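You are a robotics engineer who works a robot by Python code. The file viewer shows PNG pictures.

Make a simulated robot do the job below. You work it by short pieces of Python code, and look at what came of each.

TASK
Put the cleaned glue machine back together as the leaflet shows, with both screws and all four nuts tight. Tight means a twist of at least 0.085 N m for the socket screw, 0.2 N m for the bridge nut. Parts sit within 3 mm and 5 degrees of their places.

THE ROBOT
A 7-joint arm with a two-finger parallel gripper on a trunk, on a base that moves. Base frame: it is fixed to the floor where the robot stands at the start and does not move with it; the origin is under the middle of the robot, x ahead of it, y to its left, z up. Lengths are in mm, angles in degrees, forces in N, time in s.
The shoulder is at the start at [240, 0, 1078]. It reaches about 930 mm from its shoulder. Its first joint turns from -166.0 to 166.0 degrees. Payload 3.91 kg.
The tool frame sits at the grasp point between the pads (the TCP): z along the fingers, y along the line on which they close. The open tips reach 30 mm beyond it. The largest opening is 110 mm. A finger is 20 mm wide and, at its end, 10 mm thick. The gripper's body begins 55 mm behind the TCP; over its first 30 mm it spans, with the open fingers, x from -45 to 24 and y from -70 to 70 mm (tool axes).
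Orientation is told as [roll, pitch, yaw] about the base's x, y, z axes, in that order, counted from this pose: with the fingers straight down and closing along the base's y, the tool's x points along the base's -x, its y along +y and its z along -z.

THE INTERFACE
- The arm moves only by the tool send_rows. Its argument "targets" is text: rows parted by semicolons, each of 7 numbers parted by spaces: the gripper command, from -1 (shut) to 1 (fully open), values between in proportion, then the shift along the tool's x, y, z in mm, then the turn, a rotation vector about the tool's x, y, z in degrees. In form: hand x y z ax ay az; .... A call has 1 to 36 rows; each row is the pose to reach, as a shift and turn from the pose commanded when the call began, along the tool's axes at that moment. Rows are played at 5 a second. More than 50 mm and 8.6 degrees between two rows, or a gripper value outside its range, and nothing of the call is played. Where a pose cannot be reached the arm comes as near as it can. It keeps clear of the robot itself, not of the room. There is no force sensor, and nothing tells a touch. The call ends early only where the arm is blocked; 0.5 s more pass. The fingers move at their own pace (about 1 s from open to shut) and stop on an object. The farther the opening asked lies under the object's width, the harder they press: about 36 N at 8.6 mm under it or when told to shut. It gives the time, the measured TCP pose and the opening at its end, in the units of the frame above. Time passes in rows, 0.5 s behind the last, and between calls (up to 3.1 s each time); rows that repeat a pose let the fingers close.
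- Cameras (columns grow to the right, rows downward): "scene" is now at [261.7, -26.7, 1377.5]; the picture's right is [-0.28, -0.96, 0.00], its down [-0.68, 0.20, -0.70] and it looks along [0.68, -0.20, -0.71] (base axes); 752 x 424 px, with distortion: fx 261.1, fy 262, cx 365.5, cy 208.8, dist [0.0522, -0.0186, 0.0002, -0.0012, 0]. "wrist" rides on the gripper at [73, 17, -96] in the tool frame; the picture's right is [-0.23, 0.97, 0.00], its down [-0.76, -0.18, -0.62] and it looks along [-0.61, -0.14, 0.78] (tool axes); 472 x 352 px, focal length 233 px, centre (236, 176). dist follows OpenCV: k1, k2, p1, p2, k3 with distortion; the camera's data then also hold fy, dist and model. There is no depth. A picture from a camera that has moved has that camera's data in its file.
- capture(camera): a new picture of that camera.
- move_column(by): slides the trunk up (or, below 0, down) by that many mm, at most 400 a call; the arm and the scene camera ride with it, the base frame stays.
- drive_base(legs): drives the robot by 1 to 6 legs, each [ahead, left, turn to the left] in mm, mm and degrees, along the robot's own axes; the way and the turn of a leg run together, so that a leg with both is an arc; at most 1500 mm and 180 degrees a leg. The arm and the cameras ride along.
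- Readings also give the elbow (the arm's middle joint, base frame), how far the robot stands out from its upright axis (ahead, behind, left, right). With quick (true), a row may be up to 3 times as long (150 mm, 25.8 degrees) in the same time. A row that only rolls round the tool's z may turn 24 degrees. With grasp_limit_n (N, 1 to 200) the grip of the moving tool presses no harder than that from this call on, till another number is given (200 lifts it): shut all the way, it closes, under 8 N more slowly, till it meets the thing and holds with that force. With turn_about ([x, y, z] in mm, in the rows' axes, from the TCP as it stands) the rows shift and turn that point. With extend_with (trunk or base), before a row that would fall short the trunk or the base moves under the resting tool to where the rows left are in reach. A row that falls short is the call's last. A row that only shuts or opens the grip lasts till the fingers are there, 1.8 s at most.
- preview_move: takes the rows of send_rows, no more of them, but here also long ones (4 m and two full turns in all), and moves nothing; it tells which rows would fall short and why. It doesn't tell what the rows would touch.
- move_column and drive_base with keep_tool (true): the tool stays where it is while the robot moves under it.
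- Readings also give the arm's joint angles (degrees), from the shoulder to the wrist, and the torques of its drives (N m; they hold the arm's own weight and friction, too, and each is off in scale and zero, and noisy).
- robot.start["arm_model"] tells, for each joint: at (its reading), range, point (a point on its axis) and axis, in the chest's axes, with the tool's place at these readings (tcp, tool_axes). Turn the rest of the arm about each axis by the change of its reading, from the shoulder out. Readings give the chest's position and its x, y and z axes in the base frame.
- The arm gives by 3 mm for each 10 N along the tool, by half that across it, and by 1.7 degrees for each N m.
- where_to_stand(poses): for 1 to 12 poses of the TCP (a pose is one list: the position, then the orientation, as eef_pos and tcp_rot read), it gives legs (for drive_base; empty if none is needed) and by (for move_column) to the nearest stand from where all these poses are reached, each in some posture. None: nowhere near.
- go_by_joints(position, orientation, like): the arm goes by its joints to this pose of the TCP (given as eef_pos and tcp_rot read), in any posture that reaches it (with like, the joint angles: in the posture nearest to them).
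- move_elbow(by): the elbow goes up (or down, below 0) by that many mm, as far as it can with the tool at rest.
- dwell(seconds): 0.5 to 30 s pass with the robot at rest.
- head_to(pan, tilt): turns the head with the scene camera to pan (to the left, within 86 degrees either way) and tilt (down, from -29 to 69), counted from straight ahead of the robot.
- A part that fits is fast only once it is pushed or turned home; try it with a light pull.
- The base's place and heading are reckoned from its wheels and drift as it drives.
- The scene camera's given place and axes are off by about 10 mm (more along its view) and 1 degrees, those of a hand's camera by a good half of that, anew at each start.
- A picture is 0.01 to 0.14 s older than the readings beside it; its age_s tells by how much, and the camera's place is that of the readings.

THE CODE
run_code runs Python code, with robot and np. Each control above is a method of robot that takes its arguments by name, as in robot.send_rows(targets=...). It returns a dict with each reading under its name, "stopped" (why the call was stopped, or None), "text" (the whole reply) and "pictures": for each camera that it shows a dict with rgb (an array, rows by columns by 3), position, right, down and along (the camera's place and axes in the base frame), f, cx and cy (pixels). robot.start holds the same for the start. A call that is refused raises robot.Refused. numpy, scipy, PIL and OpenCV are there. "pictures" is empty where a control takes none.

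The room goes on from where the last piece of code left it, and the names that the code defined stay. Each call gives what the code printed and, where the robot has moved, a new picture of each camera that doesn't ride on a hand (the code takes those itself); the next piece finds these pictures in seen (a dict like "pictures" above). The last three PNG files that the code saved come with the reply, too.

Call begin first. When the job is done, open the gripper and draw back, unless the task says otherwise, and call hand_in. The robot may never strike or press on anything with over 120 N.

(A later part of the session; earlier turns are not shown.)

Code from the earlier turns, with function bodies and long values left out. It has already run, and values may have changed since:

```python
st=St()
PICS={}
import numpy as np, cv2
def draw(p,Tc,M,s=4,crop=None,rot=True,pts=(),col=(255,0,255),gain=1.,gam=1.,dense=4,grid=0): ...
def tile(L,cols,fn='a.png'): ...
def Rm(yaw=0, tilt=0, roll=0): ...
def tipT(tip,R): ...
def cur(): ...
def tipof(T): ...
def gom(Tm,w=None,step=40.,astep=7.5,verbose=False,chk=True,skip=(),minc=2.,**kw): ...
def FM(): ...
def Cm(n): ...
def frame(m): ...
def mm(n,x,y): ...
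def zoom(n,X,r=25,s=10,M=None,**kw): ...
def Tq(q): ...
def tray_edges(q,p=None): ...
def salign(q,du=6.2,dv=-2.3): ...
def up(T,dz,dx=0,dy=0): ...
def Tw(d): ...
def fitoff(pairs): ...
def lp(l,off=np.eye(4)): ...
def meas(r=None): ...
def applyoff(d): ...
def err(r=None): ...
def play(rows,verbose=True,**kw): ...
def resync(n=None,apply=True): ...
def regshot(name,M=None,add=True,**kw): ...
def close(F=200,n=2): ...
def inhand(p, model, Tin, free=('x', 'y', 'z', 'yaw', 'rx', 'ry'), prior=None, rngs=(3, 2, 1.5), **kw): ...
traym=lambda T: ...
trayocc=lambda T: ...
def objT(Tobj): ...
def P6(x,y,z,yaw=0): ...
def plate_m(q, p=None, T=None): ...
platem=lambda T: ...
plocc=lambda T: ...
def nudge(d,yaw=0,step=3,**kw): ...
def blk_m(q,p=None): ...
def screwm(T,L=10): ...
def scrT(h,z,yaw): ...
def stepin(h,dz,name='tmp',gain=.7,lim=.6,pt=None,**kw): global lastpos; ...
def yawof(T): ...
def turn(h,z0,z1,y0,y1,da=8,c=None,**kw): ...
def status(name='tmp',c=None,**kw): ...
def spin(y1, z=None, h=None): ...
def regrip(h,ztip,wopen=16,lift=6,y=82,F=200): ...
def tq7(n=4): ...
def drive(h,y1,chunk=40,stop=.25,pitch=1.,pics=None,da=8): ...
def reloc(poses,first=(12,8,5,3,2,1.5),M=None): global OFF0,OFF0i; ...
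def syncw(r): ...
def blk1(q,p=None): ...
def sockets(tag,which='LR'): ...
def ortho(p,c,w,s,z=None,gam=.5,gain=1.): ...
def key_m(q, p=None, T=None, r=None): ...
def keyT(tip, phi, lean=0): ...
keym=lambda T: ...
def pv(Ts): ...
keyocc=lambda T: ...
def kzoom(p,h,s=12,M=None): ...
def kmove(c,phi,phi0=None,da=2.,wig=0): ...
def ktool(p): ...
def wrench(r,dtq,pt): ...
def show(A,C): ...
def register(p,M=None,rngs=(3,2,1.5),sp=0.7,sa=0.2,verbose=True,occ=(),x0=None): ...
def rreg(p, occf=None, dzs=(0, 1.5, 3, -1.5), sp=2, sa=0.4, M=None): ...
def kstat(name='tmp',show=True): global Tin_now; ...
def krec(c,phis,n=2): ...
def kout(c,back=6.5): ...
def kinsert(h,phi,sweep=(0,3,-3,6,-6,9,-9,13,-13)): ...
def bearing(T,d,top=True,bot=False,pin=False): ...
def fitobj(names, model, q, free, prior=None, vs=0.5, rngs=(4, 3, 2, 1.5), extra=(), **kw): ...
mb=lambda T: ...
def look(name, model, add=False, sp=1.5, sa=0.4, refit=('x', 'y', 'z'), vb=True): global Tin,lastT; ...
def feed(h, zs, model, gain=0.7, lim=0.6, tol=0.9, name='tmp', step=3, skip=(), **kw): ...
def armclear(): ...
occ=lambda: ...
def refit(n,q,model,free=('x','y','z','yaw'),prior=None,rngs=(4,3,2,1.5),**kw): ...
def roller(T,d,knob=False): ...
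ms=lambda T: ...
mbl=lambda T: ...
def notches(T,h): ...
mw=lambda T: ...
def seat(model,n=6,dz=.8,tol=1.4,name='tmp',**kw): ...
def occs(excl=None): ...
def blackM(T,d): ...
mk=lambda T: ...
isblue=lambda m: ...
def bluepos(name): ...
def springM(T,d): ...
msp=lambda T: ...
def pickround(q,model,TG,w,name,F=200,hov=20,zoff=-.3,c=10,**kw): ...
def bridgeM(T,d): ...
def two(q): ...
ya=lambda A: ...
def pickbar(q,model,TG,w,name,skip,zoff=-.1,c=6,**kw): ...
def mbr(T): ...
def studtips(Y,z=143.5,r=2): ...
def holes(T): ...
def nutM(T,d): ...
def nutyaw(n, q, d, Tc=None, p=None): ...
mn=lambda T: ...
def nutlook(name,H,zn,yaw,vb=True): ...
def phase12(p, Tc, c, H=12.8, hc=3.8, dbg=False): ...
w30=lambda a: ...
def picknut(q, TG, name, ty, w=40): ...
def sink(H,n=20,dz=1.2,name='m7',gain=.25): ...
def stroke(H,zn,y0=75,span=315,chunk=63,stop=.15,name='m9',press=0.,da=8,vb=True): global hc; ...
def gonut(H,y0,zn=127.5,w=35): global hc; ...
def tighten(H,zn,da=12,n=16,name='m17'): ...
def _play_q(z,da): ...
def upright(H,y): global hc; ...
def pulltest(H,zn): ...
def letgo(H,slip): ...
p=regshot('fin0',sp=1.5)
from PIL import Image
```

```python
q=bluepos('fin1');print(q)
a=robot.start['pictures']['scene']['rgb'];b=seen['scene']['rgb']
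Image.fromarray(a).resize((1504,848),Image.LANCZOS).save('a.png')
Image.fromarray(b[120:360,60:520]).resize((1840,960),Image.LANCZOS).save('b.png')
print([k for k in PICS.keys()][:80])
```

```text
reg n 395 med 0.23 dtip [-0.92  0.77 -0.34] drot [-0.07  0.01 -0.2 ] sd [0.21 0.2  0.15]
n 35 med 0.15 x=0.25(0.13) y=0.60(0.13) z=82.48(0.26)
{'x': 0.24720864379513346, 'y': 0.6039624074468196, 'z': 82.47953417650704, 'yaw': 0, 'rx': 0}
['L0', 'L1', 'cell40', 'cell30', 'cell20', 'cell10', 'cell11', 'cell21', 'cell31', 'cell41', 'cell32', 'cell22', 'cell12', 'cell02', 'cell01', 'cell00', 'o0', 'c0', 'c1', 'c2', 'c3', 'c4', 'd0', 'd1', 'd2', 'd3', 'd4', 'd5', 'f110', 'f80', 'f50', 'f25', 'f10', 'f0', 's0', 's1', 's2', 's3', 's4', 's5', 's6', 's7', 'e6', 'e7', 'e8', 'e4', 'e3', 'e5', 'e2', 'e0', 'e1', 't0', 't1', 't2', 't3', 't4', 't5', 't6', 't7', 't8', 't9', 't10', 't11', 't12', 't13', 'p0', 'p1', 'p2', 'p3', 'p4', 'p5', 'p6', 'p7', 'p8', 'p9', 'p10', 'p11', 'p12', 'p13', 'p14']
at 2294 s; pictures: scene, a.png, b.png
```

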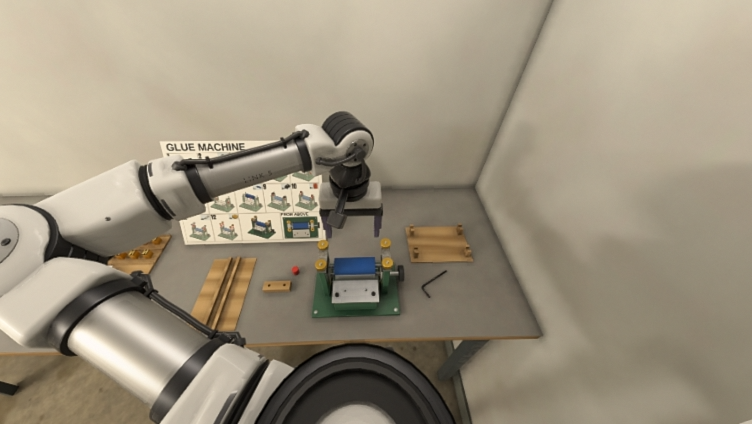

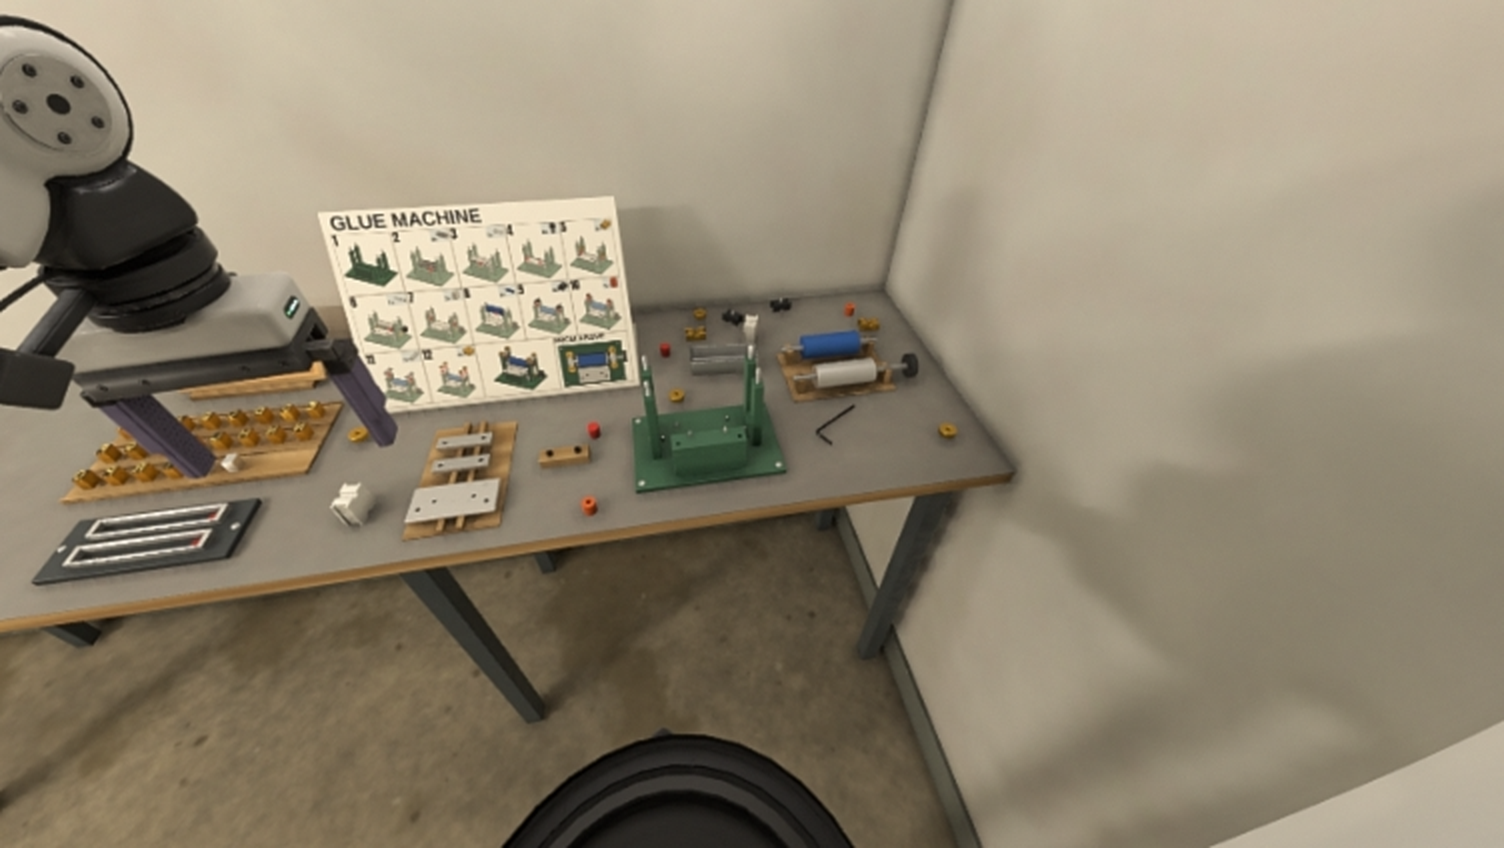

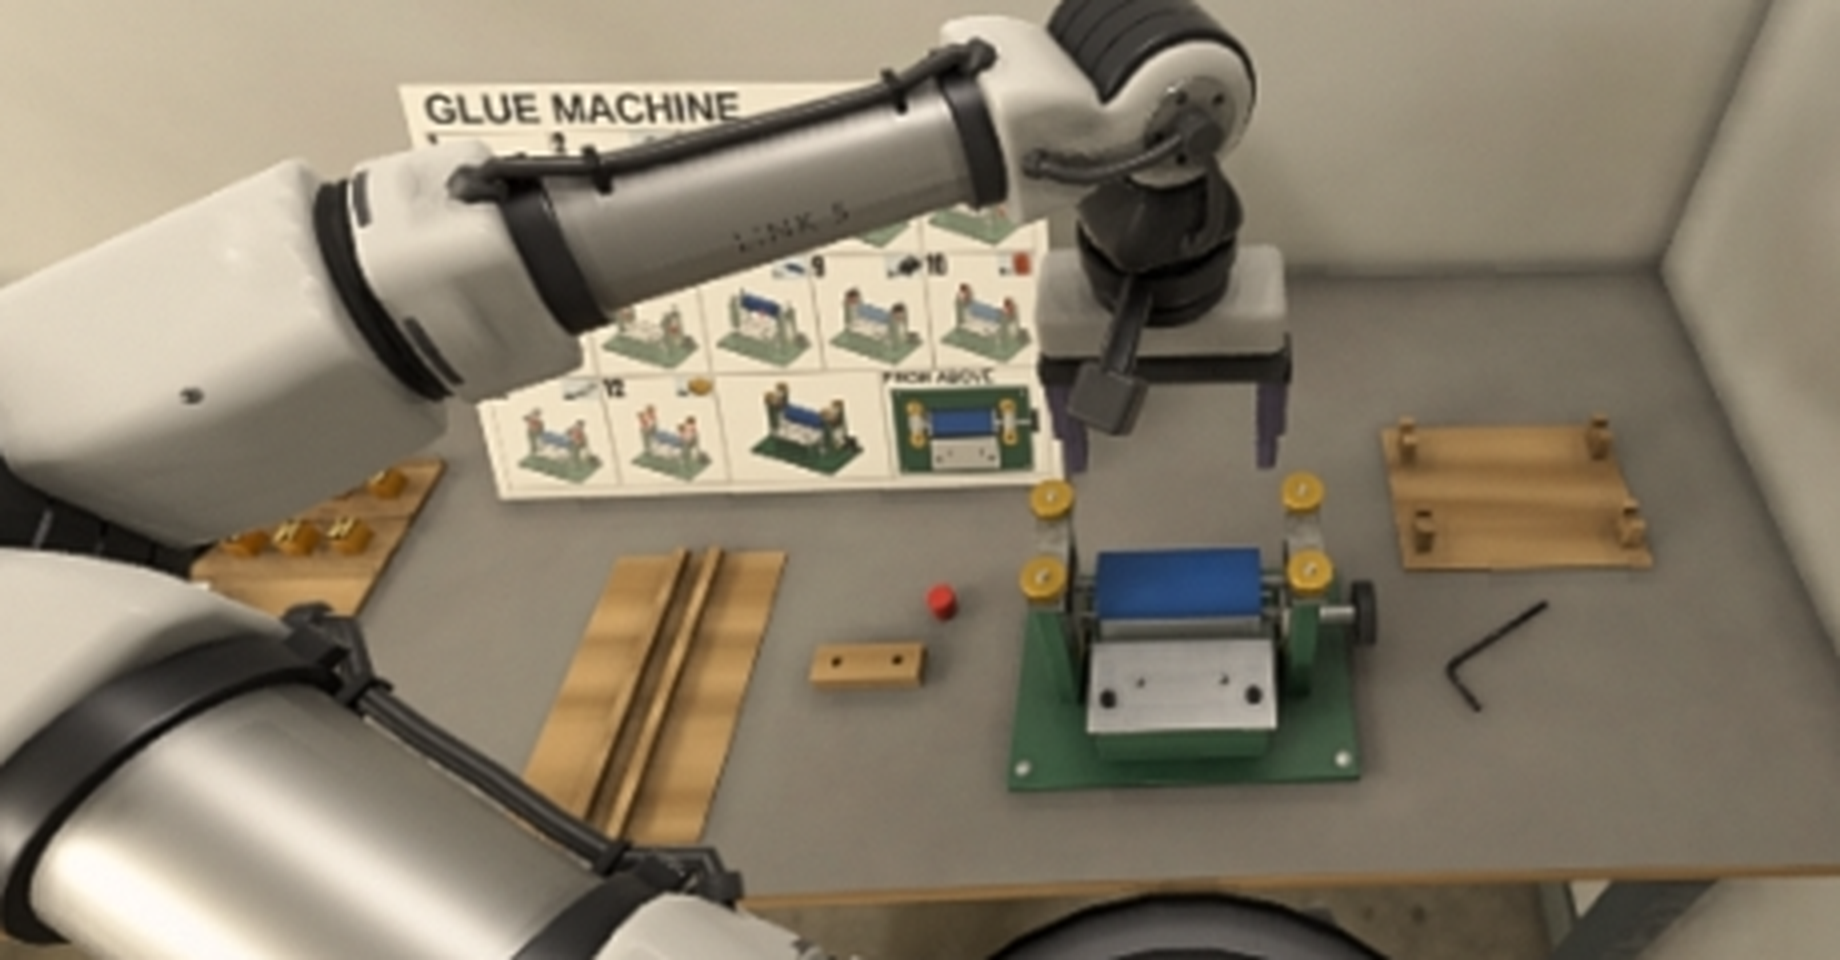

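```python
gom([tipT((5,45,200),Rm(-45)),tipT((0,95,185),Rm(-88))],verbose=True)
p1=regshot('fin2',sp=1.5)
gom([tipT((5,45,200),Rm(-45)),tipT((10,0,200),Rm(0)),tipT((5,-45,200),Rm(45)),tipT((0,-95,185),Rm(85))],verbose=True)
p2=regshot('fin3',sp=1.5)
tile([draw(p1,Cm(p1),[],3),draw(p1,Cm(p1),FM(),3)],1,'a.png')
tile([draw(p2,Cm(p2),[],3),draw(p2,Cm(p2),FM(),3)],1,'b.png')
```

```text
tip [ -0.  95. 185.] err [ 0.58  0.62 -0.19 -0.21  0.19 -0.36] open 90.8 J [-77.5, 93.5, 76.7, 129.5, -101.5, -98.0, 39.7]
reg n 536 med 0.23 dtip [-0.11  0.18 -0.79] drot [-0.3   0.36 -0.08] sd [0.14 0.15 0.18]
 tip [ -0. -95. 185.] err [0.47 1.82 0.95 0.12 0.28 0.04] open 90.8 J [-50.0, 109.8, 84.1, 130.8, -109.1, -81.7, -160.7]
reg n 542 med 0.19 dtip [0.21 0.8  0.23] drot [ 0.3   0.28 -0.1 ] sd [0.14 0.16 0.17]
at 2303 s; pictures: scene, a.png, b.png
```

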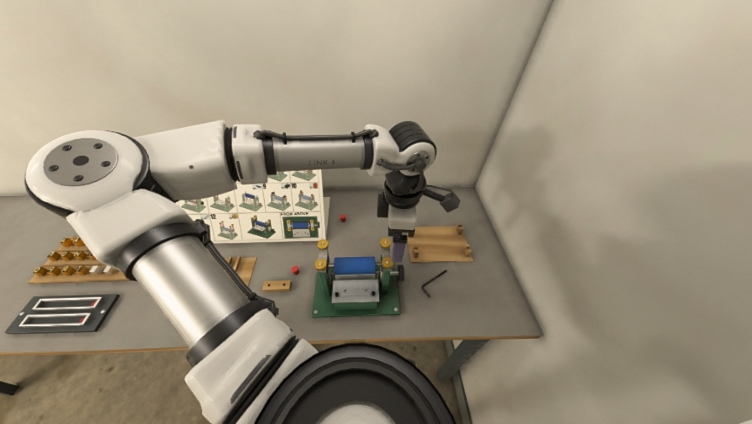

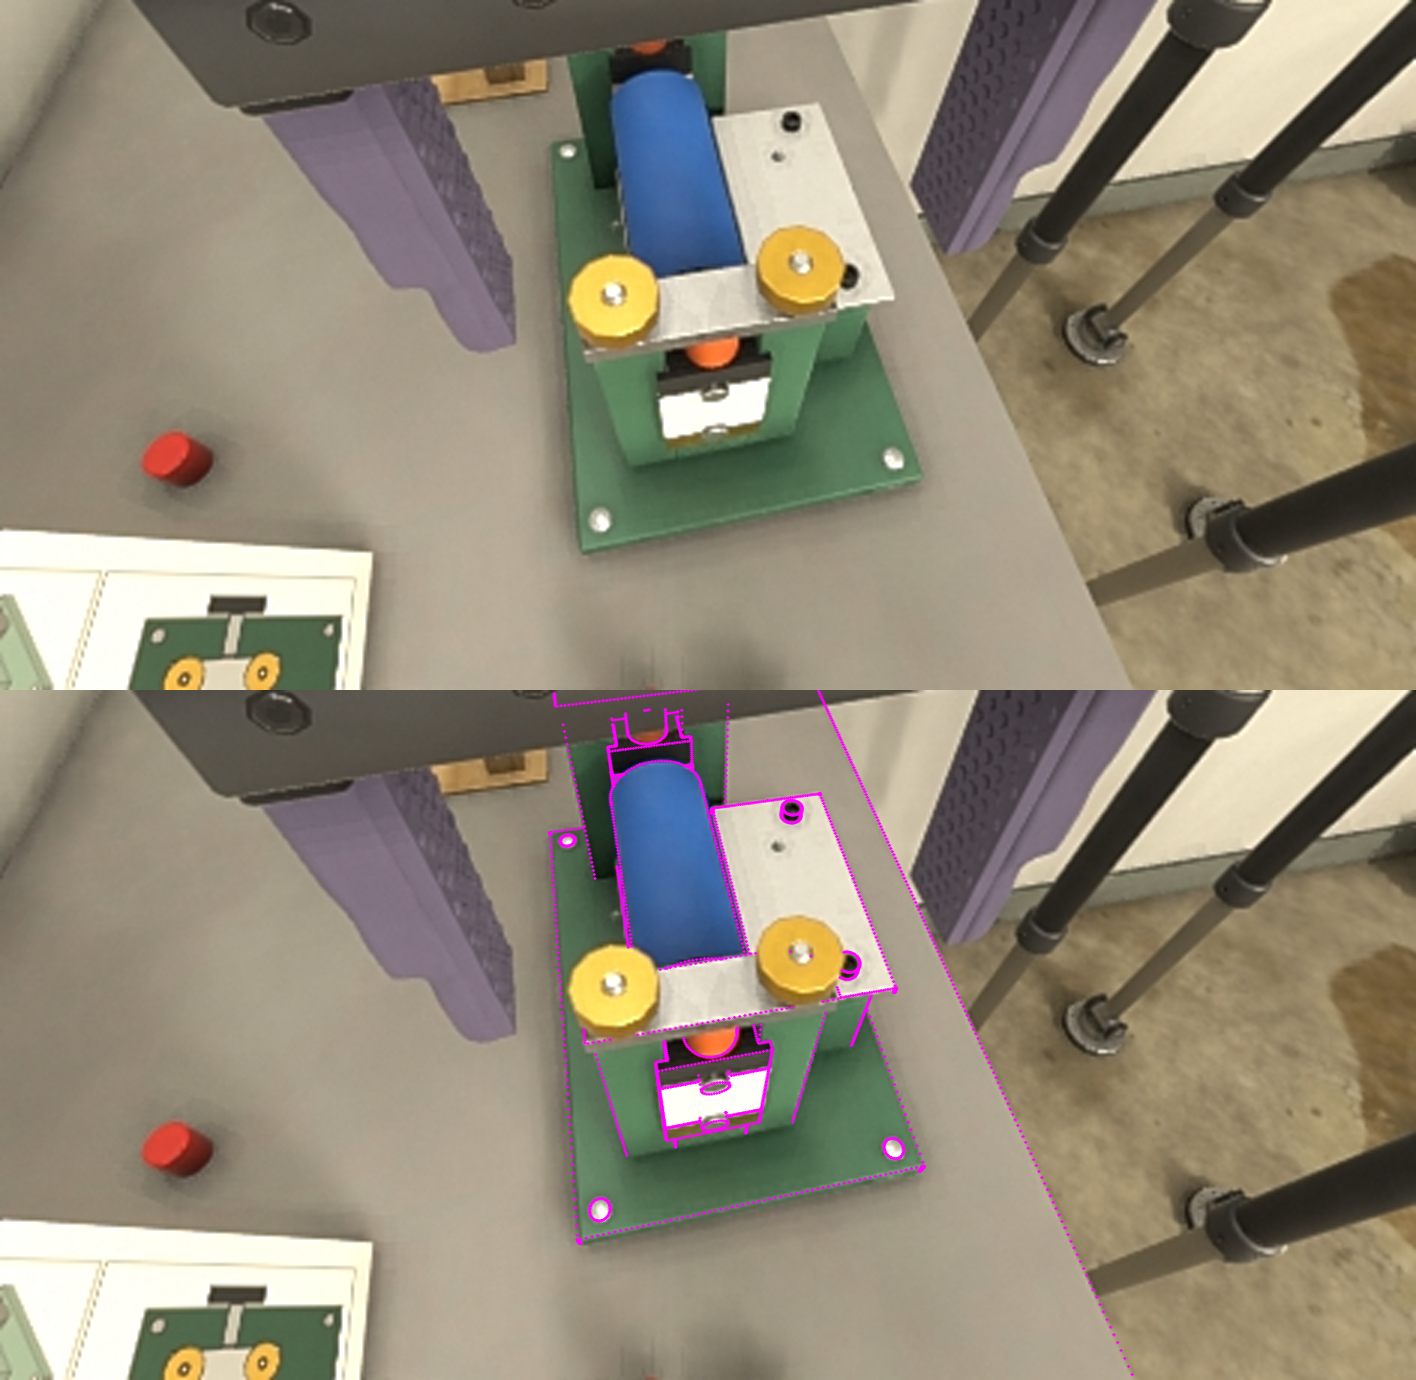

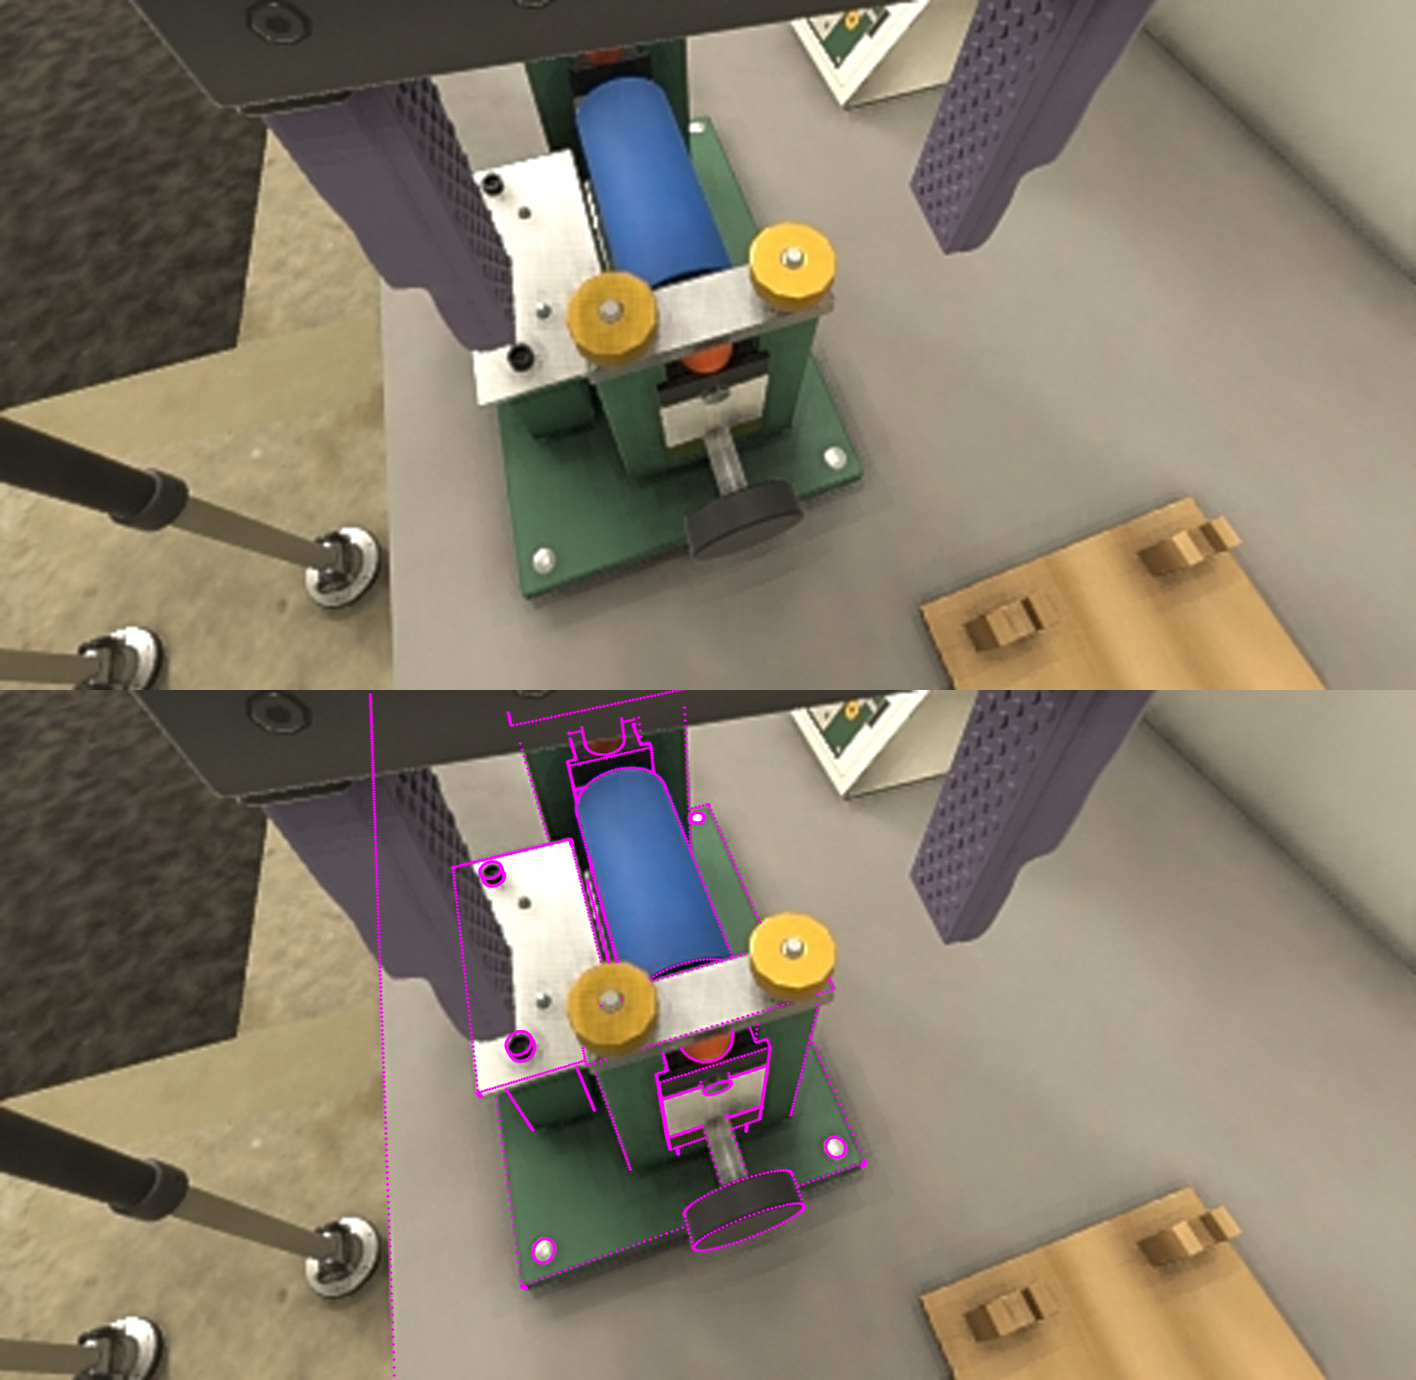

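```python
gom([tipT((5,-60,230),Rm(45)),tipT((10,-20,300),Rm(0))],w=110,verbose=True)
gom(tipT((10,0,380),Rm(0)),w=110,verbose=True)
r=robot.dwell(seconds=3);print(r['text'])
s=robot.capture(camera='scene')['pictures']['scene']['rgb']
Image.fromarray(s[150:350,0:500]).resize((1750,700),Image.LANCZOS).save('a.png')
```

```text
tip [ 10. -20. 300.] err [-1.46  0.29  0.12 -0.2  -0.01 -0.16] open 109.8 J [-59.9, 105.5, 64.7, 123.2, -117.3, -101.4, -64.8]
 tip [ 10.   0. 380.] err [-0.    0.25  2.28 -0.3  -0.01 -0.06] open 109.8 J [-60.8, 110.4, 56.6, 114.1, -124.1, -109.0, -60.7]
t: 2310.0
eef_pos: [812.0, -118.0, 1222.6]
tcp_rot: [-0.1, 0.0, -4.5]
opening: 109.8
joint angles: [-60.8, 110.4, 56.7, 114.2, -124.1, -109.0, -60.7]
joint torques: [-0.28, 9.67, -8.0, -3.13, -0.18, 0.02, 0.02]
elbow: [645.0, 173.8, 1292.5]
trunk travel left (down, up): [-662.0, 20.0]
robot x, y, heading: [218.5, -102.2, 0.3]
stands out: [641.0, 340.0, 340.0, 340.0]
chest position: [358.5, -102.7, 1146.3]
chest axes: [[1.0, 0.0037, 0.0], [-0.0037, 1.0, 0.0], [0.0, 0.0, 1.0]]
head pan, tilt: [-7.9, 47.9]
at 2310 s; pictures: scene, a.png
```

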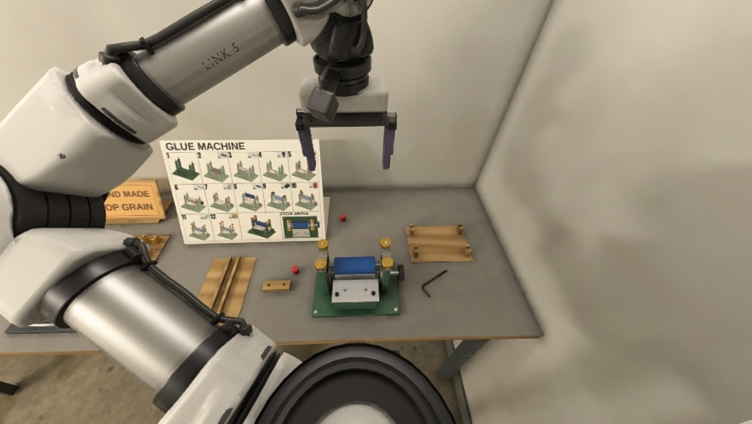

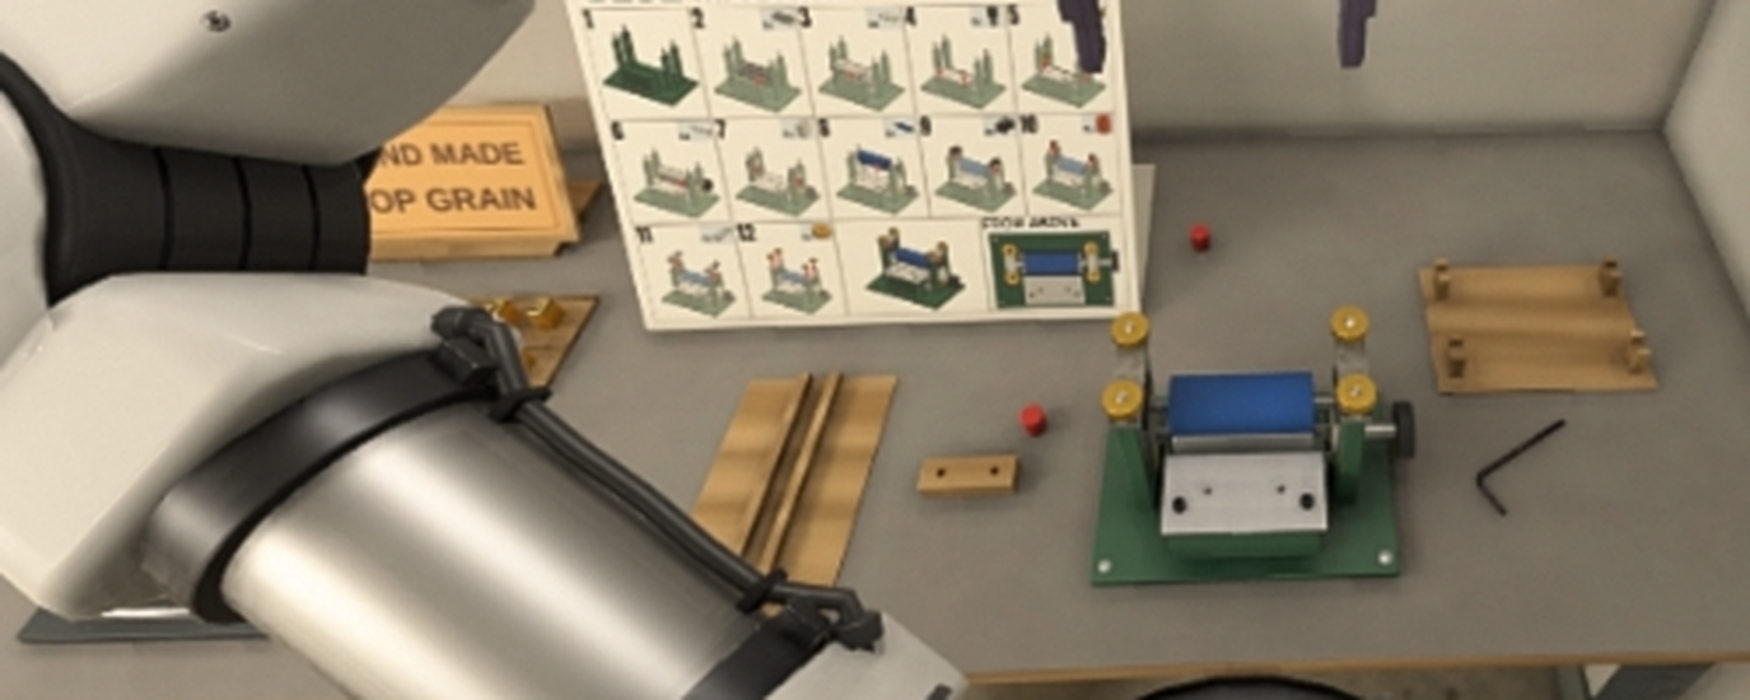

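Request:
hand_in()

```text
Handed in.
```

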